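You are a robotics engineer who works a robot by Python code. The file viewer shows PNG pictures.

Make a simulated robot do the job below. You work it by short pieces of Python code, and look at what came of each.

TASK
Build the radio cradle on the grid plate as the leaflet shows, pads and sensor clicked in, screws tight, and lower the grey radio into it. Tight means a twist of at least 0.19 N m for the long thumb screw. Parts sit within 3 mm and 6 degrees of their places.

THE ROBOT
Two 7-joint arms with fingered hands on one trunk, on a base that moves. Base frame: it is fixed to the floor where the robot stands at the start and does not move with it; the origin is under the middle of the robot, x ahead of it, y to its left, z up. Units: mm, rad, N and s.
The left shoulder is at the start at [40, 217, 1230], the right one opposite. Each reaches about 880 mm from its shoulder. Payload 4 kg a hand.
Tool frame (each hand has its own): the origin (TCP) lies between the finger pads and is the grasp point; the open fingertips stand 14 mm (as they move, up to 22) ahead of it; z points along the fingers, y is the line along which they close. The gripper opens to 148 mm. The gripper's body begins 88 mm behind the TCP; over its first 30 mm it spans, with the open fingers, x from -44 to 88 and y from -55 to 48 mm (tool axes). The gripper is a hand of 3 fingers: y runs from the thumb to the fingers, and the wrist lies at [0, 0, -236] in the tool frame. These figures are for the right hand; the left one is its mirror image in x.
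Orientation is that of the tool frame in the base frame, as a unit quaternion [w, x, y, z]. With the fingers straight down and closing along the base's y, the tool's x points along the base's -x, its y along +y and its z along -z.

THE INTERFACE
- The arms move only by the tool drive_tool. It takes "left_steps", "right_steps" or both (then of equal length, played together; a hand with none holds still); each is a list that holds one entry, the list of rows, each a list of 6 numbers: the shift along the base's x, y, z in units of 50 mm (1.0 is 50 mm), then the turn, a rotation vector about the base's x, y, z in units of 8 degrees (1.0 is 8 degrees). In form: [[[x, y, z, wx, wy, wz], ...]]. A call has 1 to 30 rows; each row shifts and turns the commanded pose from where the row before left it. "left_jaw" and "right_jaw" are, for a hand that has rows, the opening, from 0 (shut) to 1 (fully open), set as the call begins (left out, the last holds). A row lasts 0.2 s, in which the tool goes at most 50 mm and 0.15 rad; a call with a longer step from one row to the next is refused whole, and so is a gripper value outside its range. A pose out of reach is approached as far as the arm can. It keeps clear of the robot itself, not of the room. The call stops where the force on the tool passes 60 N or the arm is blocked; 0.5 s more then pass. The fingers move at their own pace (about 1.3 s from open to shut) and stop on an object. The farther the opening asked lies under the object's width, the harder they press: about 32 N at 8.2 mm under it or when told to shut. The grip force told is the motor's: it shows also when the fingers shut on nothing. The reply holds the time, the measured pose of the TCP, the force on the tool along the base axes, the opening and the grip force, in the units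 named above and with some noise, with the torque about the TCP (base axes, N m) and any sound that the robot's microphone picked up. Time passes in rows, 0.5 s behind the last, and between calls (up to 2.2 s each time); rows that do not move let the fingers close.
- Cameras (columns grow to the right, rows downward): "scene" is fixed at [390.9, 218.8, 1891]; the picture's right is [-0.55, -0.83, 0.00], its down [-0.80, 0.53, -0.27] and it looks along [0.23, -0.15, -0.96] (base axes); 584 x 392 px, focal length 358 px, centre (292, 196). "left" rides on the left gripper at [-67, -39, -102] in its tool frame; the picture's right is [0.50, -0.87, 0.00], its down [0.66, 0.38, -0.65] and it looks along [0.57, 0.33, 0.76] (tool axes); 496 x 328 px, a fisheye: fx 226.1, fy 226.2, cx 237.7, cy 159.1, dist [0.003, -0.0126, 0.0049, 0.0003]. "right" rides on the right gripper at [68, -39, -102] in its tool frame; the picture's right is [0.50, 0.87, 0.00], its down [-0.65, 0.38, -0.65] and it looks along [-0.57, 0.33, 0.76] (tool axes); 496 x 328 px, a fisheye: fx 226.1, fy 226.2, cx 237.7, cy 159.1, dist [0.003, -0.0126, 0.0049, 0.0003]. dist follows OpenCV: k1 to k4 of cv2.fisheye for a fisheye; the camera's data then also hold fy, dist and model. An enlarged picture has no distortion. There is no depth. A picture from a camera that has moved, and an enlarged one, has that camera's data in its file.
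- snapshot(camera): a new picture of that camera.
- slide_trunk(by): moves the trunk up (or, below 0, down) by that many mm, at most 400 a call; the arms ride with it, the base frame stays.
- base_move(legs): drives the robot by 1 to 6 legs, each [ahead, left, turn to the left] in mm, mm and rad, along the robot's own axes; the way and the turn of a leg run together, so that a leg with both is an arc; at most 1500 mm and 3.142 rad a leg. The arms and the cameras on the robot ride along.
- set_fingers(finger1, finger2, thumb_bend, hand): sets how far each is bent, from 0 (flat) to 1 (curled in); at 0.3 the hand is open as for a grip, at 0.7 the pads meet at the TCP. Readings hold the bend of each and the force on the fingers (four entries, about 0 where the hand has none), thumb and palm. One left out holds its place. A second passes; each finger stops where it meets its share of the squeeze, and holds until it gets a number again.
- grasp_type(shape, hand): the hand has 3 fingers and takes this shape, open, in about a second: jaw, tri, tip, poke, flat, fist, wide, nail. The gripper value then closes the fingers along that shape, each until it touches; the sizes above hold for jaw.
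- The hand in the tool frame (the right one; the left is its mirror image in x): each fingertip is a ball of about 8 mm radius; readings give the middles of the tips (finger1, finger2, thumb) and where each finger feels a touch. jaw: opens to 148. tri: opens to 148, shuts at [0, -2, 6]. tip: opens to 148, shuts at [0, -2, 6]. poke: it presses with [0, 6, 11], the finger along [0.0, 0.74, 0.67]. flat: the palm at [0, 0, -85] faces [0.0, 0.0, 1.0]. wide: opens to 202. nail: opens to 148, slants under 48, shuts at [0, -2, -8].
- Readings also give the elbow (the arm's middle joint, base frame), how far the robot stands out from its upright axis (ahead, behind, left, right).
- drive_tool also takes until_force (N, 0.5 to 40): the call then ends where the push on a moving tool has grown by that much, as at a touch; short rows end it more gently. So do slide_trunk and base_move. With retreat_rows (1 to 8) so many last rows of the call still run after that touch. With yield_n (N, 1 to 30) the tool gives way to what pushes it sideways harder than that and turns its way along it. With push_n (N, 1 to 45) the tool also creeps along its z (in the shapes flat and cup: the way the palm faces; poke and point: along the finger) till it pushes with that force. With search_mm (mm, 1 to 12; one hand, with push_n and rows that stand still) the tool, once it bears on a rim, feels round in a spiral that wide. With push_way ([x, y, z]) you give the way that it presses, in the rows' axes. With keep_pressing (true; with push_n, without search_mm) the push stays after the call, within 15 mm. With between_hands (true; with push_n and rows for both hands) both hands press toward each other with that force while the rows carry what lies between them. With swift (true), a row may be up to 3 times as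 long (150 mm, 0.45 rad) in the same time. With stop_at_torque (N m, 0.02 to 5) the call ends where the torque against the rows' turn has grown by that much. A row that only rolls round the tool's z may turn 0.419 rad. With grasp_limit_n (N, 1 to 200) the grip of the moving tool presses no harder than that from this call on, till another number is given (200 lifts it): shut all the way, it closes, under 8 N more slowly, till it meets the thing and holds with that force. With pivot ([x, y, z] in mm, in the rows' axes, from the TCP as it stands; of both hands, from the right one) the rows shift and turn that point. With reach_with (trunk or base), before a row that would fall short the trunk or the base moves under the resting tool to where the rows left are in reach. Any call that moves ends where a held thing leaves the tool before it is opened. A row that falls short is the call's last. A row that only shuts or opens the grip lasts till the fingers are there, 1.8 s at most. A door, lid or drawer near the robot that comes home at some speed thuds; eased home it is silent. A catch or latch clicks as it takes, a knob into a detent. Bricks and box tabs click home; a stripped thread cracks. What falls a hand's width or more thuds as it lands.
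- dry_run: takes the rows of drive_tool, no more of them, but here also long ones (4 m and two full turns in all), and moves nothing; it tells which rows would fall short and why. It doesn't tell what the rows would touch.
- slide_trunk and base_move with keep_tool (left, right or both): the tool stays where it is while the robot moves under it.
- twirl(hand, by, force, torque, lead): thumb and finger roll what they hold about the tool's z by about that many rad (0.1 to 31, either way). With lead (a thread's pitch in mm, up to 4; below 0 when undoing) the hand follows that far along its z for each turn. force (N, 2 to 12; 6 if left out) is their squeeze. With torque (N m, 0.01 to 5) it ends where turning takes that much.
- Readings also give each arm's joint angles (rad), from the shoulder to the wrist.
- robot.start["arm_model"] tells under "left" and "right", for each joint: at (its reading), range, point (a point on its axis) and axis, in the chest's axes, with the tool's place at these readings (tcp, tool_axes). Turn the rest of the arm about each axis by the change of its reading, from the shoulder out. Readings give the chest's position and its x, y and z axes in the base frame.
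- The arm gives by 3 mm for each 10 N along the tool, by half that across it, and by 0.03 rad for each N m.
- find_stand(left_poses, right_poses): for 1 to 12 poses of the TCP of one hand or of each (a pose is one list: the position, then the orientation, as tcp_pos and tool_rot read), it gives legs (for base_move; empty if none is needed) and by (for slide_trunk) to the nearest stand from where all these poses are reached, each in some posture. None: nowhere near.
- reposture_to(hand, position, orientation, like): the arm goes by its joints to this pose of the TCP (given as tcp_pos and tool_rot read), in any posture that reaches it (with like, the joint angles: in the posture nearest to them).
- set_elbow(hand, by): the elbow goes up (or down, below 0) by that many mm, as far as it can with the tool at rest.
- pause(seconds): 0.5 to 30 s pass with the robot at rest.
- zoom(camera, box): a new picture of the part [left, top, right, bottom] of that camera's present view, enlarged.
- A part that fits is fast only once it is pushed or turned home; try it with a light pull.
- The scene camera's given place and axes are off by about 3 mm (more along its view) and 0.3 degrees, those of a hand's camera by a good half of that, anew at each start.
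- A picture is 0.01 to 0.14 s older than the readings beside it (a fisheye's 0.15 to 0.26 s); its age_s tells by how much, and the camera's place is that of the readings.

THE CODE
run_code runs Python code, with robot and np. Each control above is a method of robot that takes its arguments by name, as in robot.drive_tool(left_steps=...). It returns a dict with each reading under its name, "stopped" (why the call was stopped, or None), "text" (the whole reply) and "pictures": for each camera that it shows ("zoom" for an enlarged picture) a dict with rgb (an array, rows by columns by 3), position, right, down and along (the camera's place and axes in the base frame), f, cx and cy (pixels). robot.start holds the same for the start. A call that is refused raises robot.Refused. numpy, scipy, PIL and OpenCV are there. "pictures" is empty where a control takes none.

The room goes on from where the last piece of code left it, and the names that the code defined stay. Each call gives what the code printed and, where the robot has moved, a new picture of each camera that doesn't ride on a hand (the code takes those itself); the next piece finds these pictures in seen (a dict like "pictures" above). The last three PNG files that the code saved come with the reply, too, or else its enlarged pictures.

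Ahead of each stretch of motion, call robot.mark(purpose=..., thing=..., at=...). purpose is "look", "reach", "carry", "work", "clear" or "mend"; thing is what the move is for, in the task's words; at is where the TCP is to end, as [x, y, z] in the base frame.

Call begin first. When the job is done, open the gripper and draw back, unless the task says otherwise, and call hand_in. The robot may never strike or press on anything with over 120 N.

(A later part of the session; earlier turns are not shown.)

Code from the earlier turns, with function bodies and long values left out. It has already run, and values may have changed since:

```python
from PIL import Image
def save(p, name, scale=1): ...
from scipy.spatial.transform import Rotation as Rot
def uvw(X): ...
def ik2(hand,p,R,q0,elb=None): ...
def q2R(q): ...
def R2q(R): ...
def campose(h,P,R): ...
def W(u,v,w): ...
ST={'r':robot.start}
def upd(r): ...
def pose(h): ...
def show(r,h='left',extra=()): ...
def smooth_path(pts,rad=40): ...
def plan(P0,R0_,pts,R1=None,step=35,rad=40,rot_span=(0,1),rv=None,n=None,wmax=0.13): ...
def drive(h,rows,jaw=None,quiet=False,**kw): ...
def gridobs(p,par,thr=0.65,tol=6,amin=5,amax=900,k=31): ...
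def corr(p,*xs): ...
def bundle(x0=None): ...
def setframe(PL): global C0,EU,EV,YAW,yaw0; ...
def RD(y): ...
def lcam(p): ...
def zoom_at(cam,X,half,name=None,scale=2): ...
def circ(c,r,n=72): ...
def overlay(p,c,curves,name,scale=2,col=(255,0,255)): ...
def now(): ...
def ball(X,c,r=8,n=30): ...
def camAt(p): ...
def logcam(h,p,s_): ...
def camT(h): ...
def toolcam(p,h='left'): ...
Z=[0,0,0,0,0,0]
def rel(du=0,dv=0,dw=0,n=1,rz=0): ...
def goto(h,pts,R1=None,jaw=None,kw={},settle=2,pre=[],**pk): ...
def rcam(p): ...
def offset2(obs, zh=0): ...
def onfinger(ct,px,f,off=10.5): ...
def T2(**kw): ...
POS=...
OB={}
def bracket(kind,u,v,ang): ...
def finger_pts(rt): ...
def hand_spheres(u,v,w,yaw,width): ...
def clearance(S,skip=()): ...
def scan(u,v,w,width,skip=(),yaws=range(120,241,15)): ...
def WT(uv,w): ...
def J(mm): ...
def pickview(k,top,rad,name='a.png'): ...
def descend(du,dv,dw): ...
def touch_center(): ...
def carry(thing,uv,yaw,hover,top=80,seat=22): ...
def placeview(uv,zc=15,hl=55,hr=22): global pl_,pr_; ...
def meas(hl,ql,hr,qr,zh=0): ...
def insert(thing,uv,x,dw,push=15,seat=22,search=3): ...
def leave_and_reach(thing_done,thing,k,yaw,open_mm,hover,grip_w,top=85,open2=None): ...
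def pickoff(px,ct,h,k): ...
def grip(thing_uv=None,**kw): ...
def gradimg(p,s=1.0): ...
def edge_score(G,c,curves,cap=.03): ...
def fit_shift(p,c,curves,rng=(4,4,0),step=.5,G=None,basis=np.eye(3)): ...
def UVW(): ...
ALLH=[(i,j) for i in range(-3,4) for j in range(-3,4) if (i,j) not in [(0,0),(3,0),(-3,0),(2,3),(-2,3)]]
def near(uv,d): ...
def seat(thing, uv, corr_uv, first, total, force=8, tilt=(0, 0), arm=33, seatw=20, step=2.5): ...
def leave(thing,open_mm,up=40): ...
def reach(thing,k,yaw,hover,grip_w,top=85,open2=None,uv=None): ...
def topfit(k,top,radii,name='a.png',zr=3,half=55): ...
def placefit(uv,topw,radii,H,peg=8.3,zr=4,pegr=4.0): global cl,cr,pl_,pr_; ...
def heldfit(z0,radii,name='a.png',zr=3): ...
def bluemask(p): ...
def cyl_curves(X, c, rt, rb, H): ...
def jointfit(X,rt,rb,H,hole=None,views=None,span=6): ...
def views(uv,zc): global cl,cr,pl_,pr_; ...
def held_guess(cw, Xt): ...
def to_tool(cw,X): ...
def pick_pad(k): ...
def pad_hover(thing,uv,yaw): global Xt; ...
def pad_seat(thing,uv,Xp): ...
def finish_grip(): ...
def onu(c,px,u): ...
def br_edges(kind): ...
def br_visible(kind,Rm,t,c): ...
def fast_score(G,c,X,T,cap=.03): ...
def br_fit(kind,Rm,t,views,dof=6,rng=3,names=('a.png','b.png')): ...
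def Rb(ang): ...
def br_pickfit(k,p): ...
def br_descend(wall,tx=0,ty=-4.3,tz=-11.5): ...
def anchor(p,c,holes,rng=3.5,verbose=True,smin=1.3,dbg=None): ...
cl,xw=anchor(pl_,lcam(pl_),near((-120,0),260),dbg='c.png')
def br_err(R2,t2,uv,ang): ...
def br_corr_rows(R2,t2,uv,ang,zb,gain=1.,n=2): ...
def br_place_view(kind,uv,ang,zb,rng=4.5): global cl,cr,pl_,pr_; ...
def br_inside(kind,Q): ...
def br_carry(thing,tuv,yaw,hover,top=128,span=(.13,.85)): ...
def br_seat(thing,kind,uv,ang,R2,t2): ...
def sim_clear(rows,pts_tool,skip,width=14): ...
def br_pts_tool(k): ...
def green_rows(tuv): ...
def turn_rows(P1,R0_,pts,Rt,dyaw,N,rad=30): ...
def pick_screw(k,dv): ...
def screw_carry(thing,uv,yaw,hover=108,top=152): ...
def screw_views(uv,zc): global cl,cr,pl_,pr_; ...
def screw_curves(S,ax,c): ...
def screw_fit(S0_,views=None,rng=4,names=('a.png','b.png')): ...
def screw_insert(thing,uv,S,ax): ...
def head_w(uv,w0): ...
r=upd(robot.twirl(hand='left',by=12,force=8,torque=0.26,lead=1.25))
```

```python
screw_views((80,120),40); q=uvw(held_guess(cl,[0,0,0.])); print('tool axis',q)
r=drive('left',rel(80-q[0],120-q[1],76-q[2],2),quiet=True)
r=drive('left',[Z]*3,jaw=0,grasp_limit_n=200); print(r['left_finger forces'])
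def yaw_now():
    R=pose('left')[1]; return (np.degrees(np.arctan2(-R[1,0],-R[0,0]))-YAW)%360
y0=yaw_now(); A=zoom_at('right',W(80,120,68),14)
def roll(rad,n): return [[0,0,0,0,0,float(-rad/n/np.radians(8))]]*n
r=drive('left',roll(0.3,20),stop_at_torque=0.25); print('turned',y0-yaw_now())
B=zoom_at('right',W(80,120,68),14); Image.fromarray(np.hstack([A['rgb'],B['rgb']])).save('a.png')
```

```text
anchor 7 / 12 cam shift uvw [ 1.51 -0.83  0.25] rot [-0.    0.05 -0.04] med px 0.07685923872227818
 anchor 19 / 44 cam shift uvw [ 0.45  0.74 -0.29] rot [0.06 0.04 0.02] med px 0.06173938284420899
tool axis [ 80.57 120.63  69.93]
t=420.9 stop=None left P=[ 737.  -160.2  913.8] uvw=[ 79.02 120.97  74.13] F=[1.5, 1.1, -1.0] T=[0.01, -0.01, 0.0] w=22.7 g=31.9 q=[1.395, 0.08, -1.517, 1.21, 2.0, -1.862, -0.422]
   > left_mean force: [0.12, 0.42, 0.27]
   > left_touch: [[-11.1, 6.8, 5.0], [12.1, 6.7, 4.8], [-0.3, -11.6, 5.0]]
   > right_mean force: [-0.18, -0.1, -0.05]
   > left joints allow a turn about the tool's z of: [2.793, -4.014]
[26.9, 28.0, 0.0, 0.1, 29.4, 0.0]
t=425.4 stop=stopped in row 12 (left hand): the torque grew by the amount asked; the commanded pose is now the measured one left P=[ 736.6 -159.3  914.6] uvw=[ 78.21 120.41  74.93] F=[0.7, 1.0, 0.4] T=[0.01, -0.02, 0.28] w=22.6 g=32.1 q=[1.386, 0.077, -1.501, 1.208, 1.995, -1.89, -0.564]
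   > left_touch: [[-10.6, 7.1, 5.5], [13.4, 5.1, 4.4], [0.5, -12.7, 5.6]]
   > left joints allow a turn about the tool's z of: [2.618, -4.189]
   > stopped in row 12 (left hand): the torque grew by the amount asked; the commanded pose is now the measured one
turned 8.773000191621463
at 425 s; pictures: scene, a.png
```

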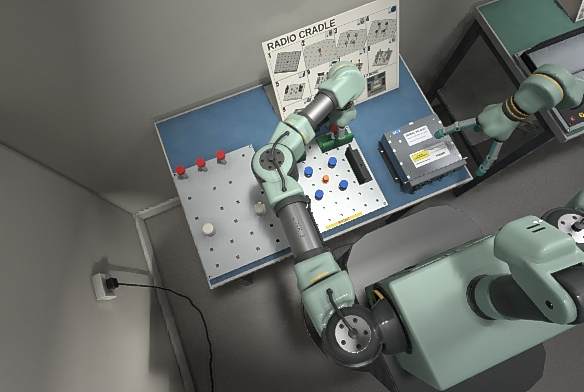

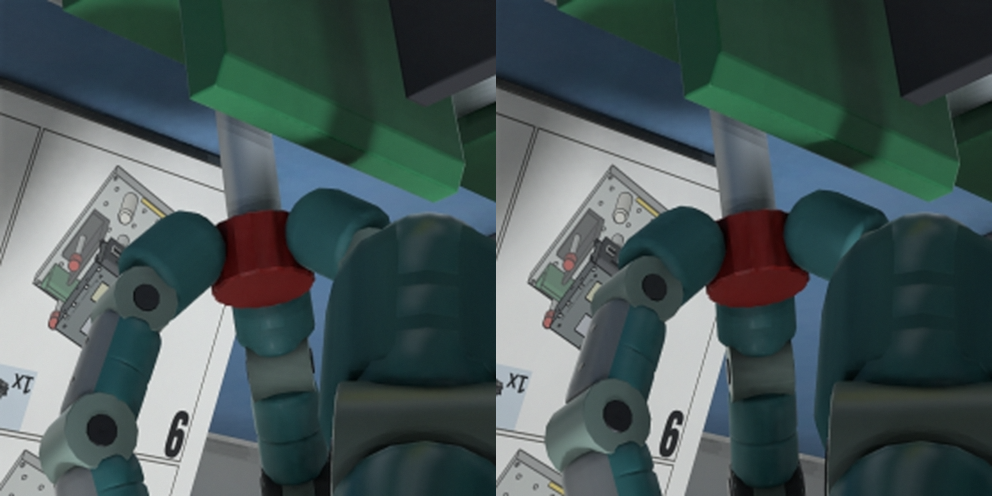

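```python
OB['scr1']=[('c',80,120,13,78)]
def reach_screw(thing,k,yaw,dyaw=None):
    P0,R0_=pose('left'); P=uvw(P0)
    robot.mark(purpose='reach',thing=thing,at=WT(POS[k],67).tolist())
    y=yaw_now(); dy=(yaw-y) if dyaw is None else dyaw
    rv=np.array([0,0,np.radians(dy)]); res=Rot.from_matrix(RD(yaw)@(Rot.from_rotvec(rv).as_matrix()@R0_).T).as_rotvec(); rv=rv+res*[0,0,1]
    rows=rel(0,0,12)+rel(0,0,14)+plan(P0+[0,0,26],R0_,[W(P[0],P[1],115),WT(POS[k],115),WT(POS[k],91)],rv=rv,rad=25,wmax=.145)
    rows[-1][3]+=res[0]/np.radians(8); rows[-1][4]+=res[1]/np.radians(8)
    rows=[list(map(float,x)) for x in rows]+[Z]*3; print(len(rows),'rows, turn',round(dy),sim_clear(rows,None,[k],38))
    while len(rows)>30:
        r=drive('left',rows[:len(rows)-8][:30],quiet=True); assert r['stopped'] is None; rows=rows[len(rows[:len(rows)-8][:30]):]
    return drive('left',rows)
def pick_screw(k,dv):
    R=pose('left')[1]; bias=-(UVW()@(R@np.array([-0.3,0.9,0])))[:2]
    drive('left',descend(dv[0]*.8+bias[0],dv[1]*.8+bias[1],dv[2]+4)+[Z]*2,quiet=True)
    dv=topfit(k,68.6,(12.85,),zr=3); e=dv[:2]+bias; c=e*.8 if np.hypot(*e)>.8 else (0,0)
    drive('left',rel(c[0],c[1],min(dv[2]-2.5,-1),2),quiet=True)
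    r=drive('left',[Z]*4,jaw=0,grasp_limit_n=200); print(r['left_finger forces'],touch_center())
    assert 19<r['left_width']<28
    return topfit(k,68.6,(12.85,),zr=3)
leave('thumb screw 1',38); print(yaw_now())
r=reach_screw('thumb screw 2','scr2',245)
dv=topfit('scr2',68.6,(12.85,)); assert np.hypot(*dv[:2])<5.5
dv=pick_screw('scr2',dv)
```

```text
138.18518482518922
19 rows, turn 107 (np.float64(4.8), 'scr1', 0)
t=430.6 stop=None left P=[855.7 172.4 928.8] uvw=[-270.03  174.59   89.13] F=[0.1, 0.6, -0.5] T=[-0.01, -0.01, -0.03] w=37.6 g=0.1 q=[1.513, 0.681, -1.672, 1.168, 2.103, -1.714, 0.572]
   > left_mean force: [0.12, -0.14, -0.78]
   > right_mean force: [-0.39, 0.14, 0.28]
   > left joints allow a turn about the tool's z of: [3.665, -2.793]
top in tool [ 1.08  1.72 22.4 ] score 2.32 vision duvw [ -0.29   1.92 -22.41] world duvw [  0.63  -0.19 -20.53]
top in tool [-0.87  0.63  3.63] score 2.12 vision duvw [ 1.05  0.19 -3.63] world duvw [ 0.81 -0.56 -3.43]
t=434.4 stop=None left P=[857.4 172.8 905.7] uvw=[-270.75  176.18   66.03] F=[-0.6, -0.5, 0.3] T=[-0.01, -0.01, 0.0] w=21.8 g=32.0 q=[1.464, 0.668, -1.663, 1.136, 2.063, -1.669, 0.536]
   > left_mean force: [-0.07, -0.09, 0.06]
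   > left_touch: [[-12.7, 6.7, 4.6], [11.1, 7.4, 5.3], [-1.1, -10.5, 5.6]]
   > right_mean force: [-0.03, 0.03, -0.03]
   > left joints allow a turn about the tool's z of: [3.665, -2.618]
[29.8, 29.2, 0.0, 0.0, 30.5, 0.2] (array([-0.2 ,  1.27]), array([4.6, 5. , 4.9]))
top in tool [-0.83  1.62 -3.97] score 2.09 vision duvw [1.45 1.13 3.96] world duvw [ 1.35 -1.78  2.57]
at 434 s; pictures: scene, a.png
```

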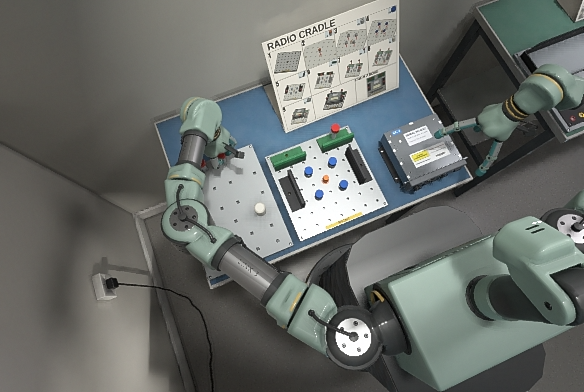

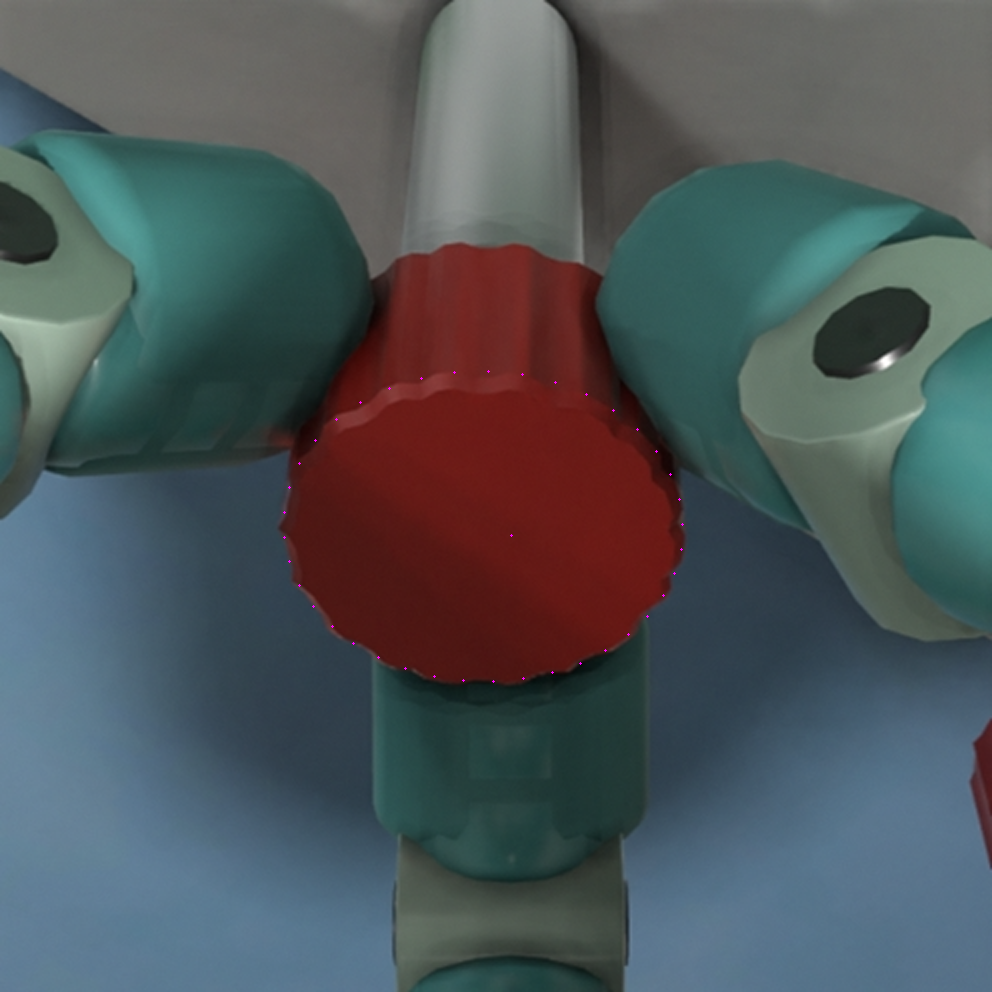

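```python
r=screw_carry('thumb screw 2',(120,0),295,hover=104)
screw_views((120,0),55); S,ax=screw_fit(held_guess(cl,[0,0,63.]))
```

```text
t=439.3 stop=None left P=[ 608.4 -177.6  942.3] uvw=[120.44  -2.01 102.63] F=[-0.5, 0.1, -0.2] T=[0.04, -0.01, -0.02] w=22.3 g=32.0 q=[1.77, 0.003, -1.974, 1.682, 2.122, -1.37, 2.431]
   > left_mean force: [-0.05, -0.1, -0.61]
   > left_touch: [[-12.8, 6.8, 4.6], [11.4, 6.7, 5.3], [-1.6, -10.4, 4.3]]
   > right_mean force: [0.16, -0.25, 0.02]
   > left joints allow a turn about the tool's z of: [6.109, -1.222]
 anchor 13 / 44 cam shift uvw [ 1.45 -1.   -0.32] rot [ 0.04  0.07 -0.17] med px 0.05140122122935509
 anchor 21 / 44 cam shift uvw [-0.71  0.27 -0.06] rot [-0.06 -0.01  0.03] med px 0.055568434973267244
shoulder [121.3   -1.36  41.91] lean deg [0.07 0.61] tip [121.27  -1.53  25.91] score 4.78
at 439 s; pictures: scene, a.png, b.png
```

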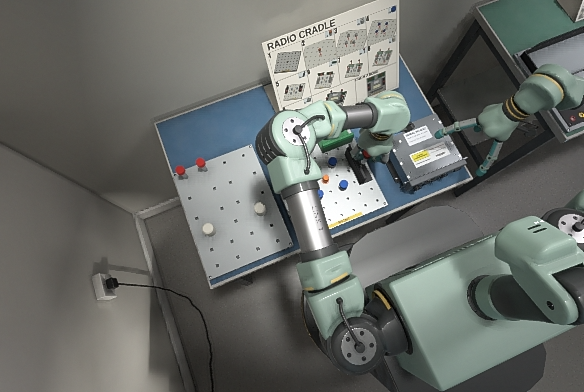

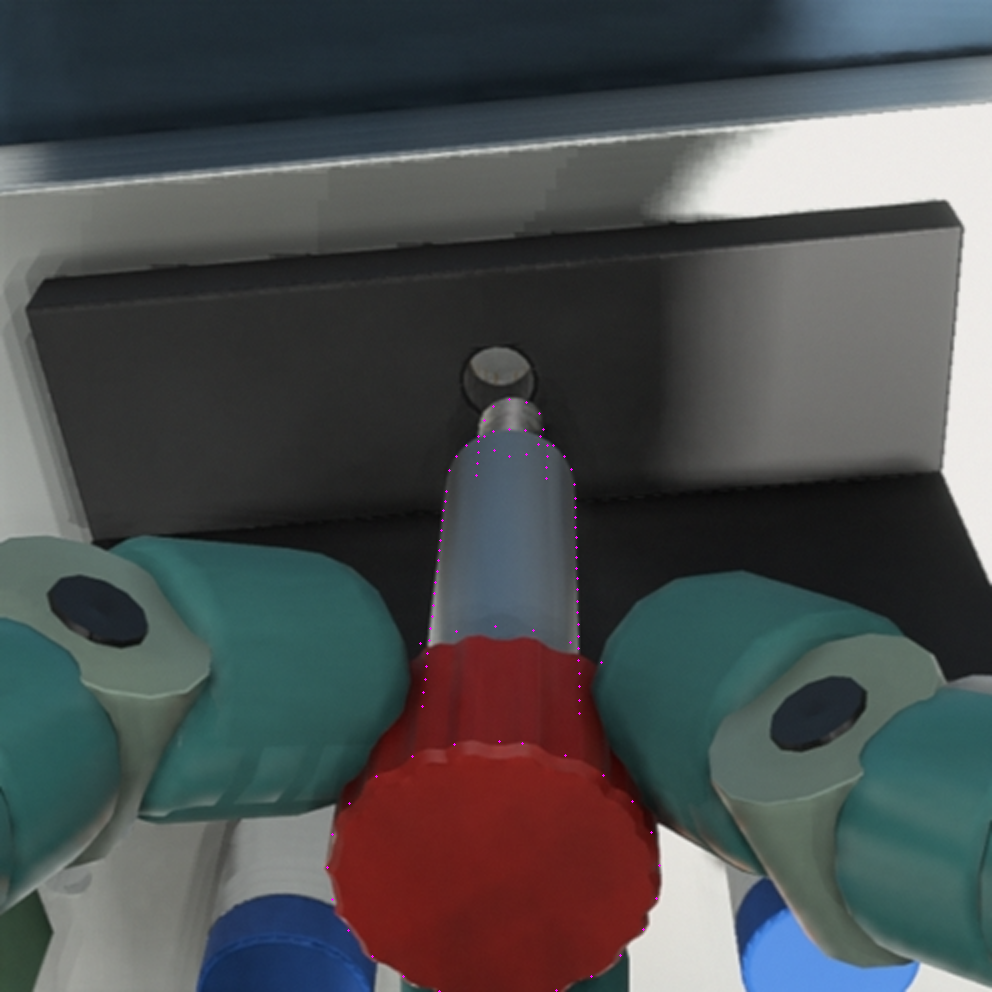

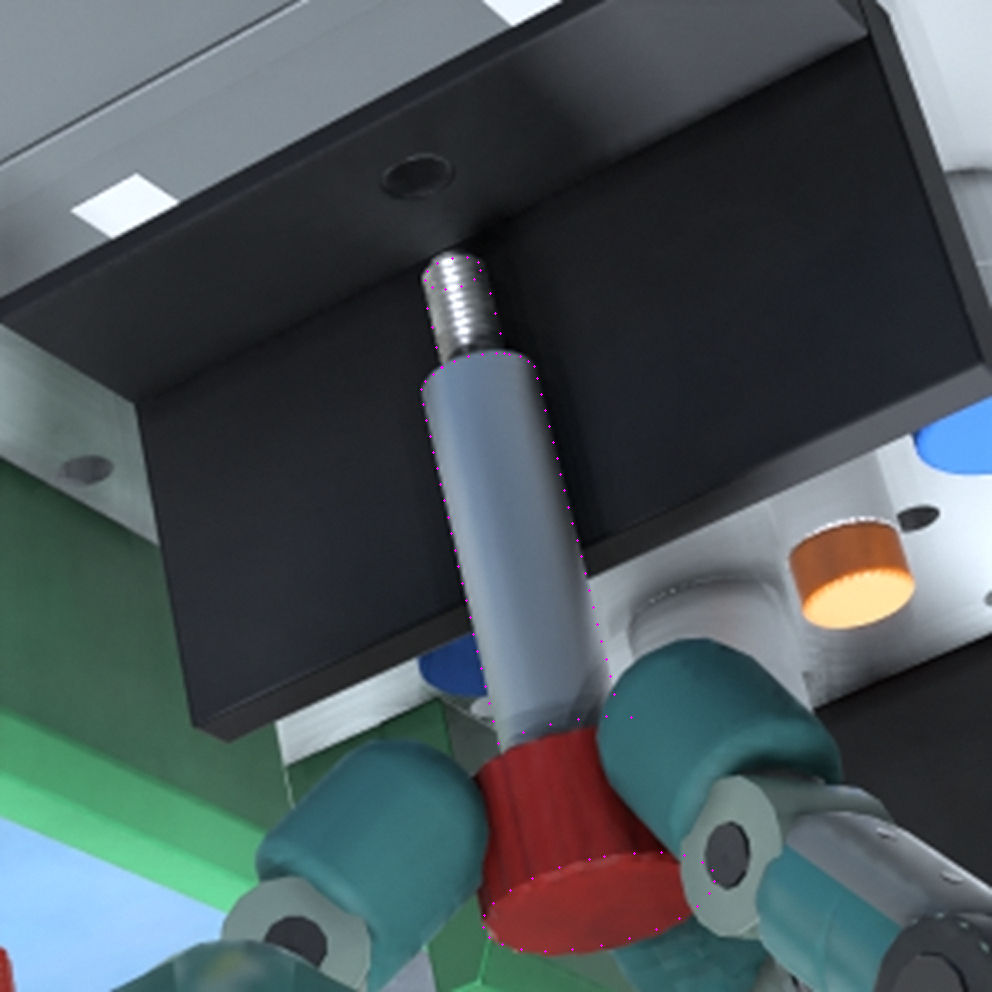

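```python
S,ax=screw_insert('thumb screw 2',(120,0),S,ax)
print(ST['r']["left joints allow a turn about the tool's z of"])
```

```text
anchor 14 / 44 cam shift uvw [1.68 0.25 0.92] rot [ 0.08 -0.03 -0.03] med px 0.06676425969683919
 anchor 20 / 44 cam shift uvw [-0.21 -0.08  0.41] rot [-0.04 -0.03  0.02] med px 0.05138441497010149
tip now [120.11   0.75  13.43] tool axis [119.17  -0.36  91.2 ]
t=443.2 stop=stopped in row 10 (left hand): the force on the tool changed by as much as was asked; the commanded pose now lies on the row's line, as far along as the tool got left P=[ 609.3 -176.9  917.3] uvw=[119.58  -1.26  77.63] F=[-0.9, 0.9, 1.5] T=[0.0, -0.01, 0.01] w=22.0 g=32.3 q=[1.717, -0.002, -2.0, 1.665, 2.063, -1.34, 2.424]
   > left_touch: [[-12.9, 6.5, 4.9], [10.4, 7.2, 5.6], [-1.0, -10.8, 5.3]]
   > left joints allow a turn about the tool's z of: [6.109, -1.222]
   > stopped in row 10 (left hand): the force on the tool changed by as much as was asked; the commanded pose now lies on the row's line, as far along as the tool got
 anchor 15 / 44 cam shift uvw [ 0.27  0.43 -0.08] rot [ 0.1   0.02 -0.03] med px 0.08152425519494955
 anchor 20 / 44 cam shift uvw [-0.73 -0.08  0.18] rot [-0.07 -0.02 -0.04] med px 0.07108533480192136
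tip now [120.13  -0.43  -0.55] tool axis [119.1   -1.59  77.21]
shoulder [120.31   0.16  15.95] lean deg [-0.14 -0.06] tip [120.35   0.18  -0.05] score 4.63
[6.109, -1.222]
at 443 s; pictures: scene, a.png, b.png
```

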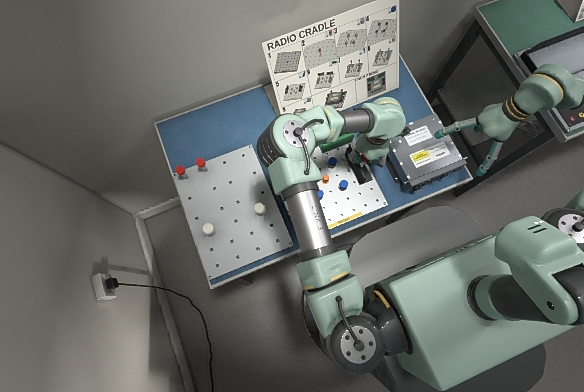

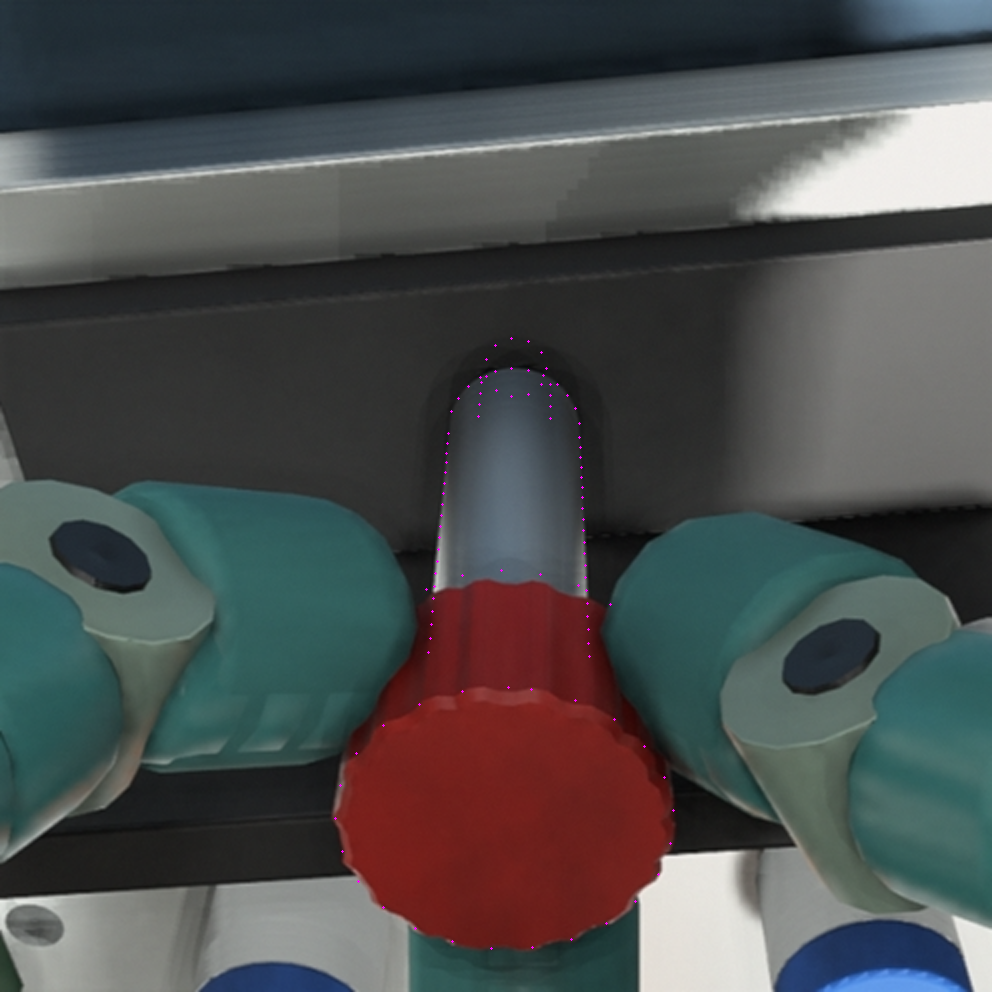

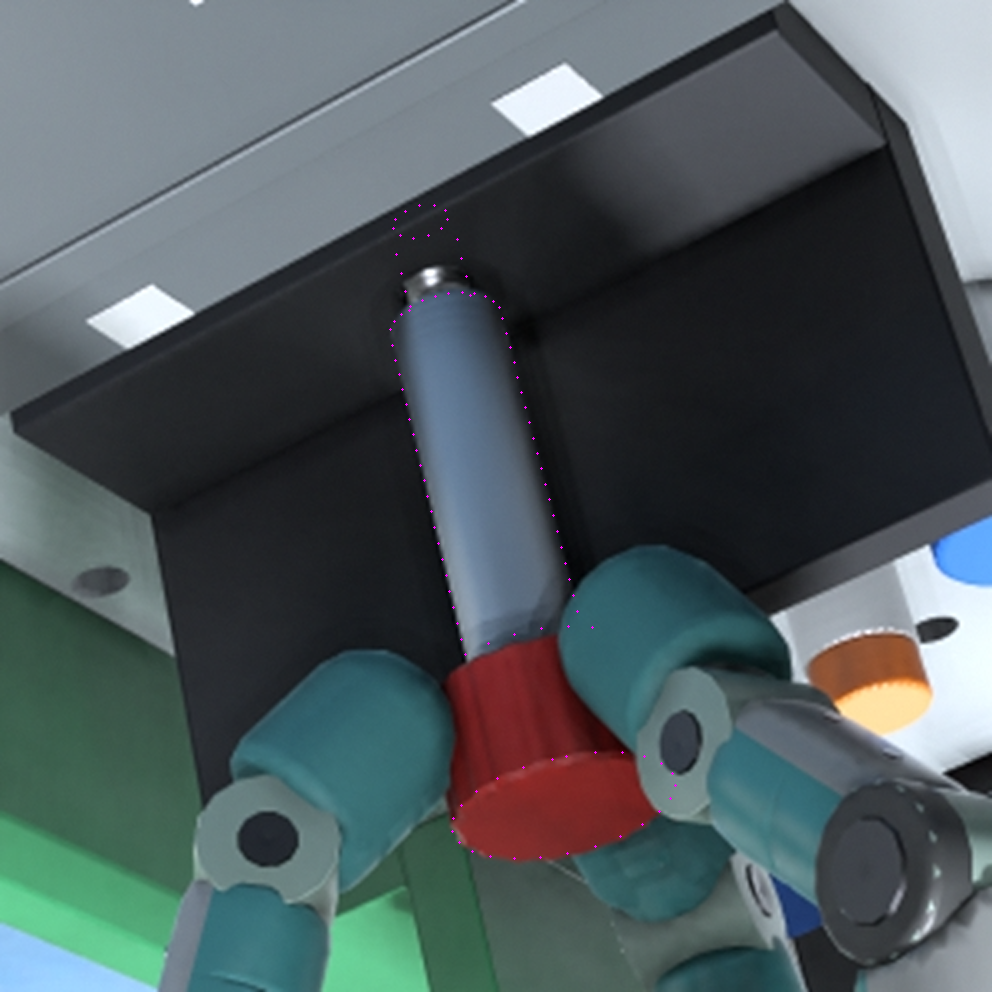

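```python
def roll_rows(rad):
    n=int(np.ceil(abs(rad)/.41))+1; w=np.ones(n); w[[0,-1]]=.5; w=w/w.sum()*rad
    return [[0,0,0,0,0,float(-x/np.radians(8))] for x in w]
r=drive('left',rel(0.8,1.3,-0.3)+[Z],grasp_limit_n=8,quiet=True); print(r['left_finger forces'],r['left_force'])
y0=yaw_now()
try:
    r=drive('left',roll_rows(5.4),stop_at_torque=0.13); print(r['left_finger forces'],(y0-yaw_now())%360)
except robot.Refused as ex: print('refused',ex)
head_w((120,0),81.5)
```

```text
[10.5, 9.5, 0.0, 0.0, 9.6, 0.0] [-0.5, 1.1, 2.2]
t=447.6 stop=None left P=[ 610.5 -176.8  916.2] uvw=[119.26  -0.1   76.53] F=[-0.3, -0.9, -0.4] T=[0.03, 0.03, -0.01] w=23.1 g=5.5 q=[1.138, 0.03, -1.262, 1.655, 2.058, -2.405, -2.555]
   > left_touch: [[-11.5, 6.1, 5.2], [11.7, 5.7, 5.0], [-1.1, -11.7, 6.1]]
   > left joints allow a turn about the tool's z of: [0.698, -6.283]
[5.8, 3.8, 0.1, 0.1, 4.8, 0.1] 309.0861157584956
head top w 81.57 dv 0.95 score 1.19
at 448 s; pictures: scene, b.png
```

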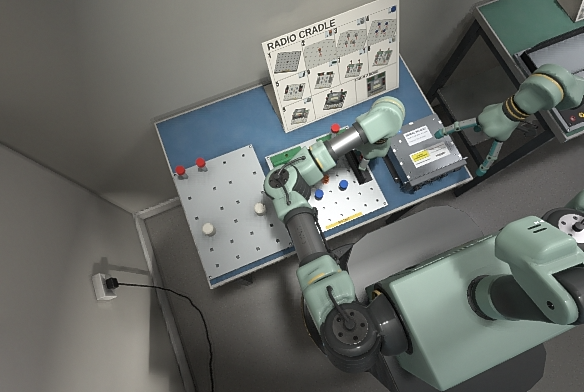

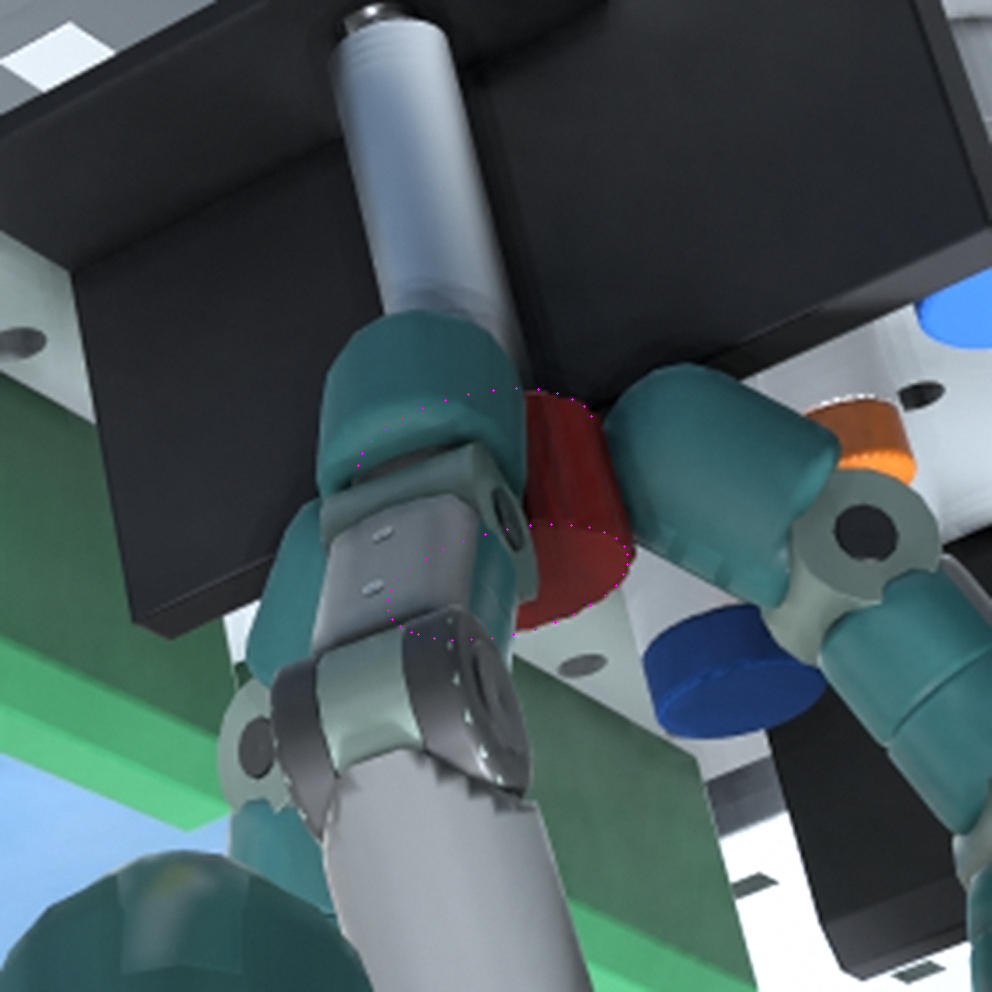

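```python
KEY="left joints allow a turn about the tool's z of"
def stroke(uv,amount=5.4,back=5.4):
    r=drive('left',[Z]+roll_rows(-back),jaw=J(34),quiet=True); assert r['stopped'] is None,r['stopped']
    screw_views_quiet(uv); q=uvw(held_guess(cl,[0,0,0.])); e=np.array([uv[0]-q[0],uv[1]-q[1],77.3-q[2]])
    pre=rel(*(e*.8)) if np.linalg.norm(e)>1.3 else []
    r=drive('left',pre+[Z]*2,jaw=0,grasp_limit_n=8,quiet=True); f=r['left_finger forces']
    y0=yaw_now(); amount=min(amount,r[KEY][0]-.3)
    r=drive('left',roll_rows(amount),stop_at_torque=0.13,quiet=True)
    print('axis',q,'grip',f[0],f[1],f[4],'turned',round((y0-yaw_now())%360),'F',r['left_force'],'T',r['left_torque'],'ff',r['left_finger forces'][0],'q7',r['left_joint angles'][6],'elbow',r['left_elbow'],r['stopped'],[l for l in r['text'].split('\n') if 'heard' in l])
    return r
def screw_views_quiet(uv):
    global pl_,cl
    pl_=zoom_at('left',W(*uv,10),140); cl,xw=anchor(pl_,lcam(pl_),near(uv,300),verbose=False)
for i in range(3):
    r=stroke((120,0))
    if r['stopped']: break
head_w((120,0),78.5)
```

```text
axis [116.94  -0.18  75.88] grip 0.9 2.3 2.3 turned 309 F [0.6, 2.8, -0.2] T [0.02, 0.0, 0.05] ff 5.9 q7 -2.564 elbow [612.1, 94.2, 1088.2] None []
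axis [121.35   3.34  77.24] grip 5.4 5.5 4.9 turned 309 F [4.3, -3.3, 1.0] T [-0.06, -0.03, 0.0] ff 8.3 q7 -2.552 elbow [609.3, 94.1, 1083.2] None []
axis [118.54   1.67  76.99] grip 6.3 5.2 4.3 turned 309 F [4.8, -6.7, -1.1] T [-0.08, -0.07, -0.01] ff 10.7 q7 -2.559 elbow [612.9, 96.1, 1087.4] None []
head top w 78.4 dv 1.19 score 1.12
at 476 s; pictures: scene, b.png
```

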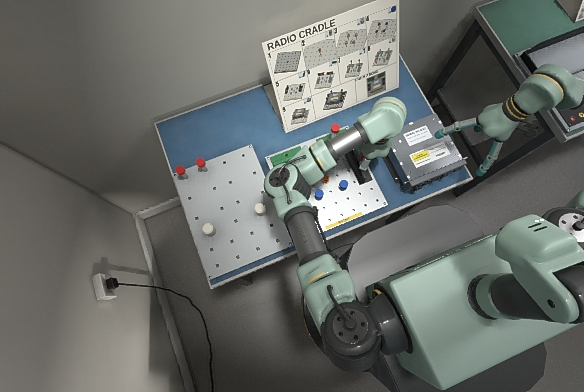

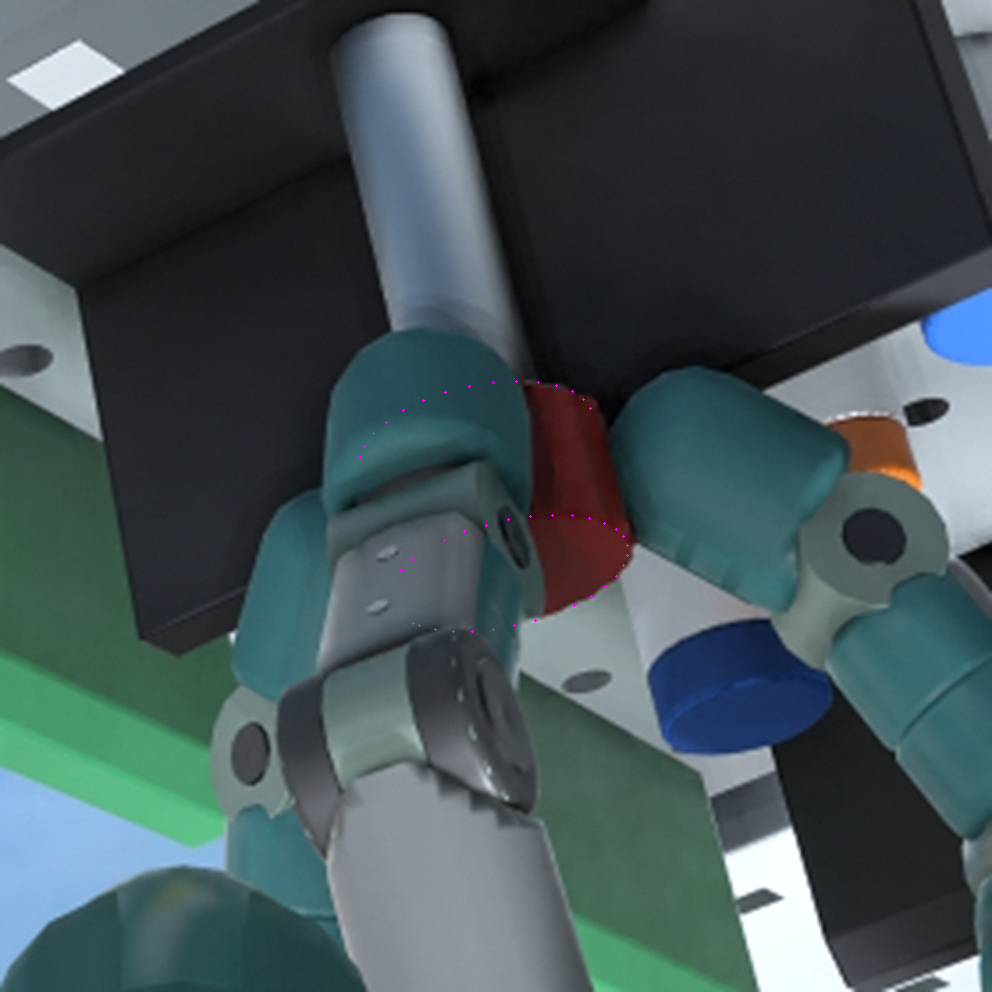

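```python
import inspect
uv=(120,0)
screw_views(uv,55)
print('tool axis',uvw(held_guess(cl,[0,0,0.])))
print(ST['r']['left_force'],ST['r']['left_torque'],ST['r']['left_joint angles'],yaw_now(),ST['r']['left_width'])
w=head_w(uv,78)
save(pl_,'a.png')
print(KEY, ST['r'][KEY])
```

```text
anchor 1 / 41 cam shift uvw [-2.9  -3.64  3.28] rot [-0.01  0.01 -0.  ] med px 0.012561552034455303
 anchor 21 / 44 cam shift uvw [-0.27 -0.2   0.51] rot [-0.02 -0.02  0.05] med px 0.07826388042397525
tool axis [118.49  -4.94  79.9 ]
[4.8, -6.7, -1.1] [-0.08, -0.07, -0.01] [1.145, 0.03, -1.274, 1.662, 2.046, -2.382, -2.559] 345.95099273765464 17.3
head top w 78.46 dv 0.8 score 1.19
left joints allow a turn about the tool's z of [0.698, -6.283]
at 476 s; pictures: b.png, a.png
```

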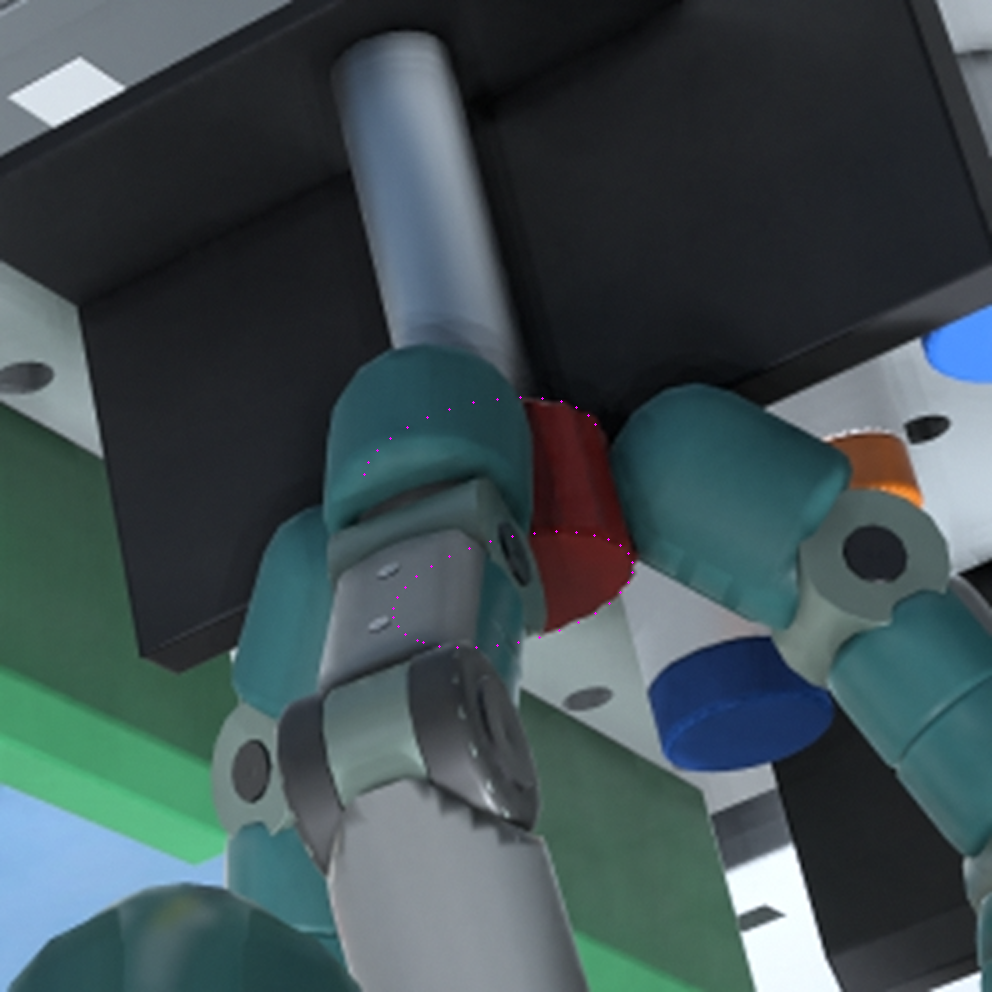

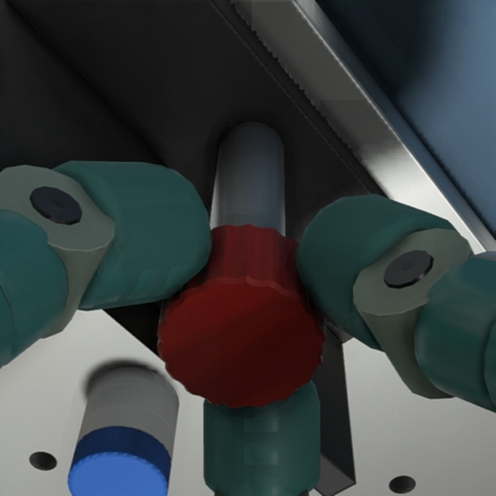

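```python
def stroke(uv,amount=5.4,back=5.4,shift=(0,0,0)):
    rows=roll_rows(-back); s=rel(*shift,n=len(rows))
    rows=[[a[0],a[1],a[2],0,0,b[5]] for a,b in zip(s,rows)]
    r=drive('left',[Z]+rows,jaw=J(34),quiet=True); assert r['stopped'] is None,r['stopped']
    r=drive('left',[Z]*2,jaw=0,grasp_limit_n=8,quiet=True); f=r['left_finger forces']; F0=np.array(r['left_force'])
    y0=yaw_now(); amount=min(amount,r[KEY][0]-.3); p0=uvw(pose('left')[0])
    r=drive('left',roll_rows(amount),stop_at_torque=0.13,quiet=True)
    print('tcp',p0,'F0 uvw',UVW()@F0,'grip',f[0],f[1],f[4],'turned',round((y0-yaw_now())%360),'F uvw',UVW()@np.array(r['left_force']),'T',r['left_torque'],'q7',r['left_joint angles'][6],r['stopped'],[l for l in r['text'].split('\n') if 'heard' in l])
    return r
robot.mark(purpose='work',thing='thumb screw',at=WT(uv,77).tolist())
r=stroke(uv,shift=(1.3,1.3,0))
w=head_w(uv,78)
```

```text
tcp [123.54  -2.23  76.63] F0 uvw [ 1.35 -1.17  0.2 ] grip 4.0 5.3 6.4 turned 304 F uvw [ 2.04 -0.52  1.  ] T [0.01, 0.0, 0.21] q7 -2.491 stopped in row 15 (left hand): the torque grew by the amount asked; the commanded pose is now the measured one []
head top w 77.97 dv 0.85 score 1.19
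at 486 s; pictures: scene, b.png
```

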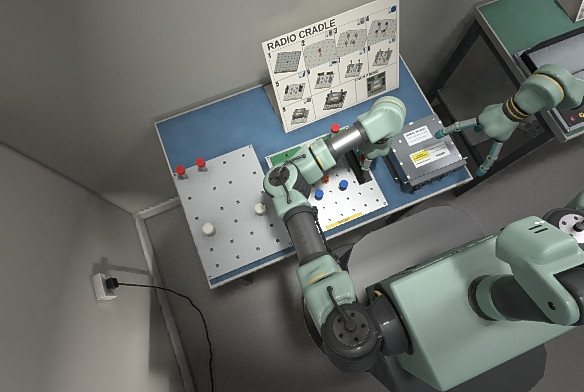

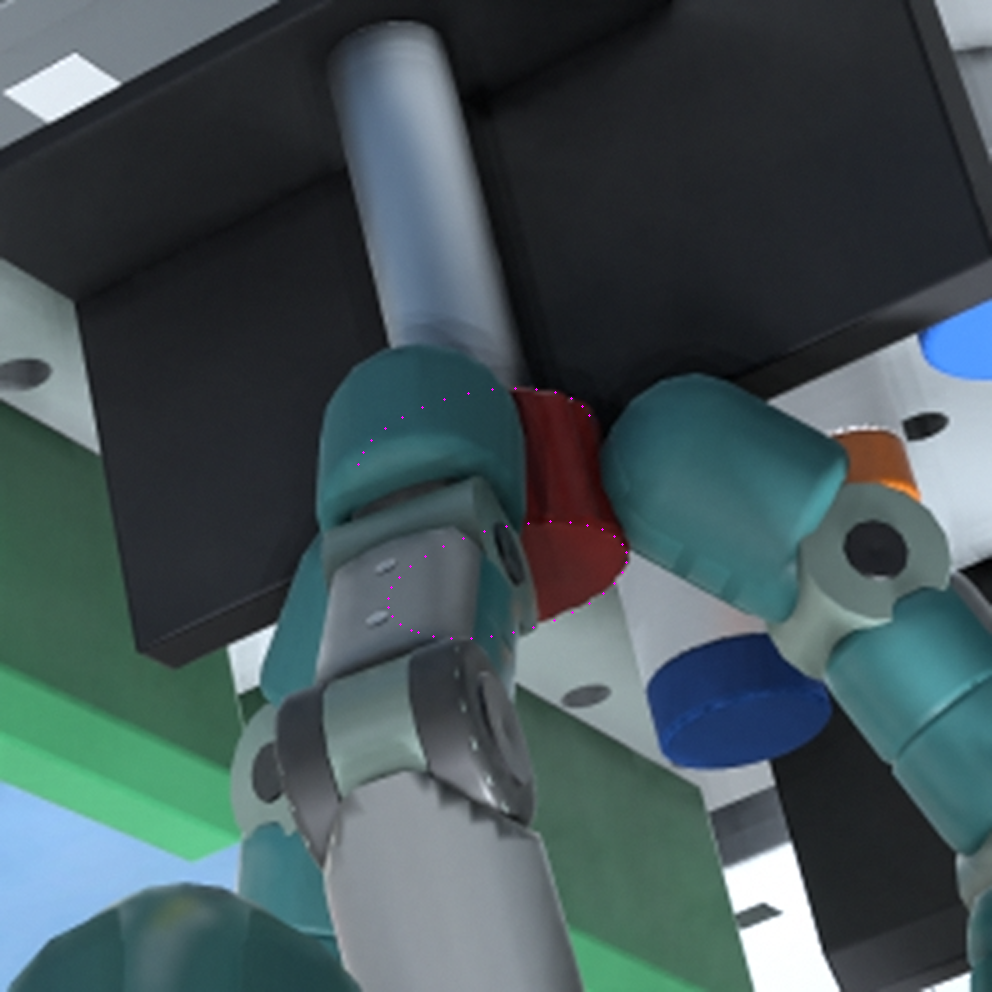

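```python
r=drive('left',[Z]*2,jaw=0,grasp_limit_n=200); T0=r['left_torque'][2]; y0=yaw_now()
need=max(0.04,0.255-T0); print('need',need)
r=drive('left',roll(0.3,20),stop_at_torque=need); print('turned',y0-yaw_now())
w=head_w(uv,78)
```

```text
t=486.8 stop=None left P=[ 609.7 -179.1  915.1] uvw=[121.67  -0.45  75.43] F=[-2.2, 0.0, 0.4] T=[-0.02, 0.01, 0.14] w=19.5 g=31.8 q=[1.159, 0.031, -1.292, 1.648, 2.03, -2.342, -2.491]
   > left_mean force: [-1.98, -0.27, 0.57]
   > left_touch: [[-11.2, 9.2, 5.0], [12.2, 9.2, 4.6], [-0.4, -10.1, 5.3]]
   > right_mean force: [-0.15, -0.31, 0.09]
   > left joints allow a turn about the tool's z of: [0.698, -6.283]
need 0.11499999999999999
t=488.9 stop=stopped in row 6 (left hand): the torque grew by the amount asked; the commanded pose is now the measured one left P=[ 610.4 -180.1  915.6] uvw=[122.52   0.43  75.93] F=[-0.5, 2.5, -0.3] T=[0.05, 0.0, 0.19] w=19.3 g=31.5 q=[1.154, 0.028, -1.285, 1.644, 2.032, -2.356, -2.552]
   > left_touch: [[-10.9, 7.5, 5.5], [13.1, 9.0, 5.5], [-0.1, -10.7, 5.3]]
   > left joints allow a turn about the tool's z of: [0.698, -6.283]
   > stopped in row 6 (left hand): the torque grew by the amount asked; the commanded pose is now the measured one
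turned 3.7308433841376996
head top w 77.81 dv 0.86 score 1.15
at 489 s; pictures: scene, b.png
```

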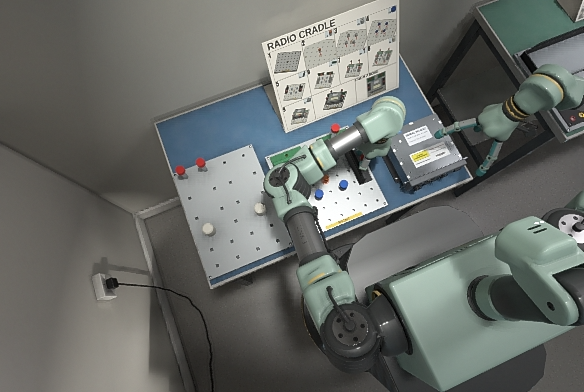

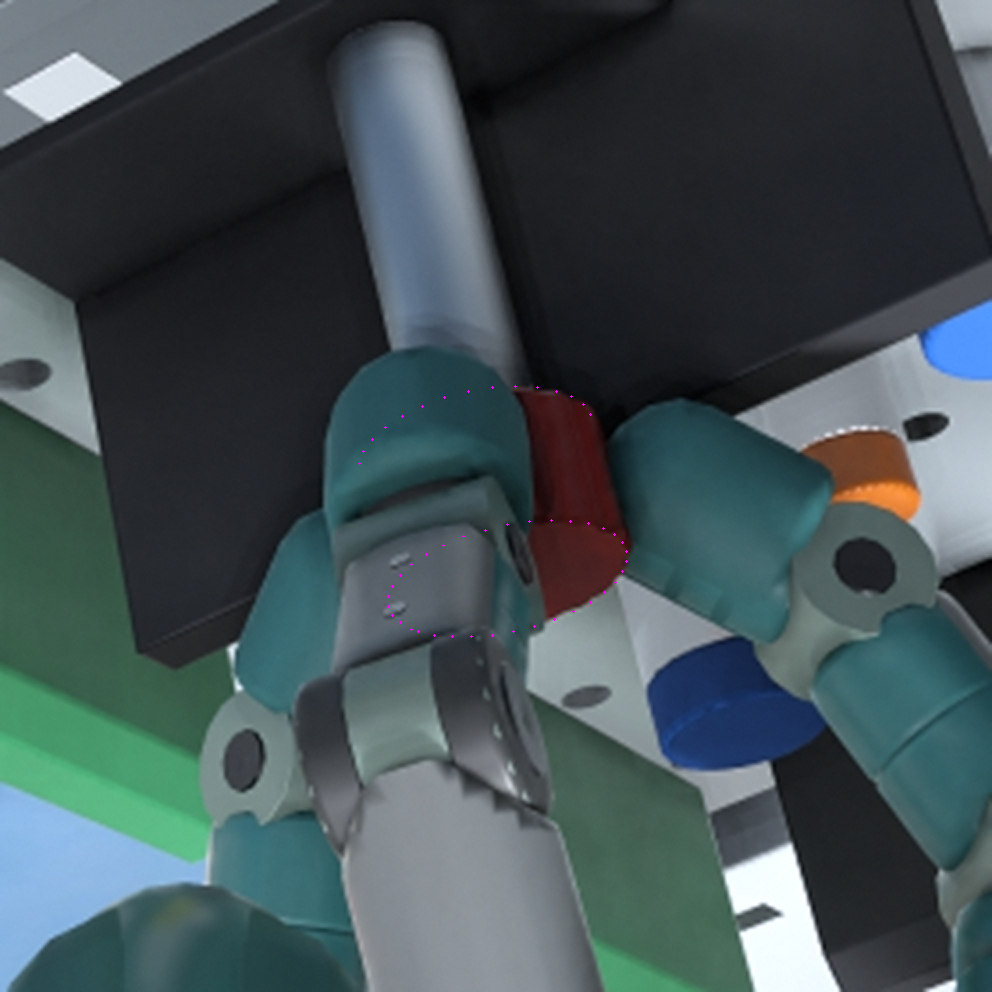

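```python
r=drive('left',roll(0.045,3)+[Z]*2); print(r['left_finger forces'])
```

```text
t=490.2 stop=None left P=[ 610.5 -180.1  915.7] uvw=[122.5    0.53  76.03] F=[-0.7, -0.1, 0.1] T=[-0.06, -0.01, 0.23] w=19.3 g=32.3 q=[1.152, 0.026, -1.283, 1.642, 2.039, -2.365, -2.588]
   > left_mean force: [-1.43, 0.52, -0.16]
   > left_touch: [[-11.2, 8.1, 4.7], [12.6, 8.8, 5.2], [-0.1, -9.9, 4.4]]
   > right_mean force: [-0.17, 0.21, -0.18]
   > left joints allow a turn about the tool's z of: [0.524, -6.283]
[28.3, 24.0, 0.1, 0.0, 34.8, 0.1]
at 490 s; pictures: scene
```

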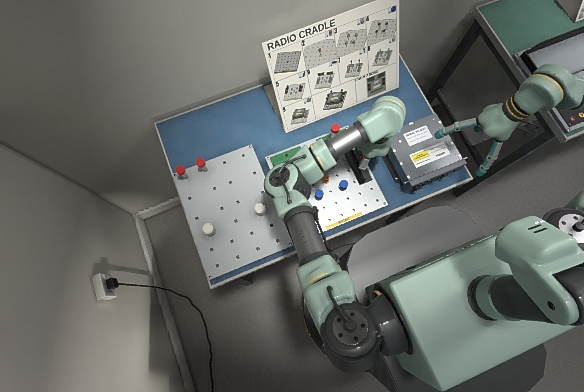

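```python
Ts=[]
for i in range(8):
    s=robot.snapshot(camera='right')
    if 'left_torque' in s: Ts.append(s['left_torque'])
print(s.keys(), Ts, s.get('clock'))
```

```text
dict_keys(['stopped', 'text', 'taken', 'pictures']) [] None
at 490 s; pictures: none, as the robot has not moved
```

```python
r=drive('left',roll(0.04,2)+[Z]*1)
```

```text
t=491.3 stop=None left P=[ 610.6 -180.1  915.6] uvw=[122.48   0.62  75.93] F=[-1.7, 0.1, 2.2] T=[0.01, 0.08, 0.25] w=19.3 g=32.2 q=[1.147, 0.028, -1.276, 1.646, 2.035, -2.372, -2.627]
   > left_touch: [[-11.2, 5.2, 5.2], [13.0, 8.0, 4.9], [-0.3, -10.2, 5.8]]
   > left joints allow a turn about the tool's z of: [0.524, -6.283]
at 491 s; pictures: scene
```

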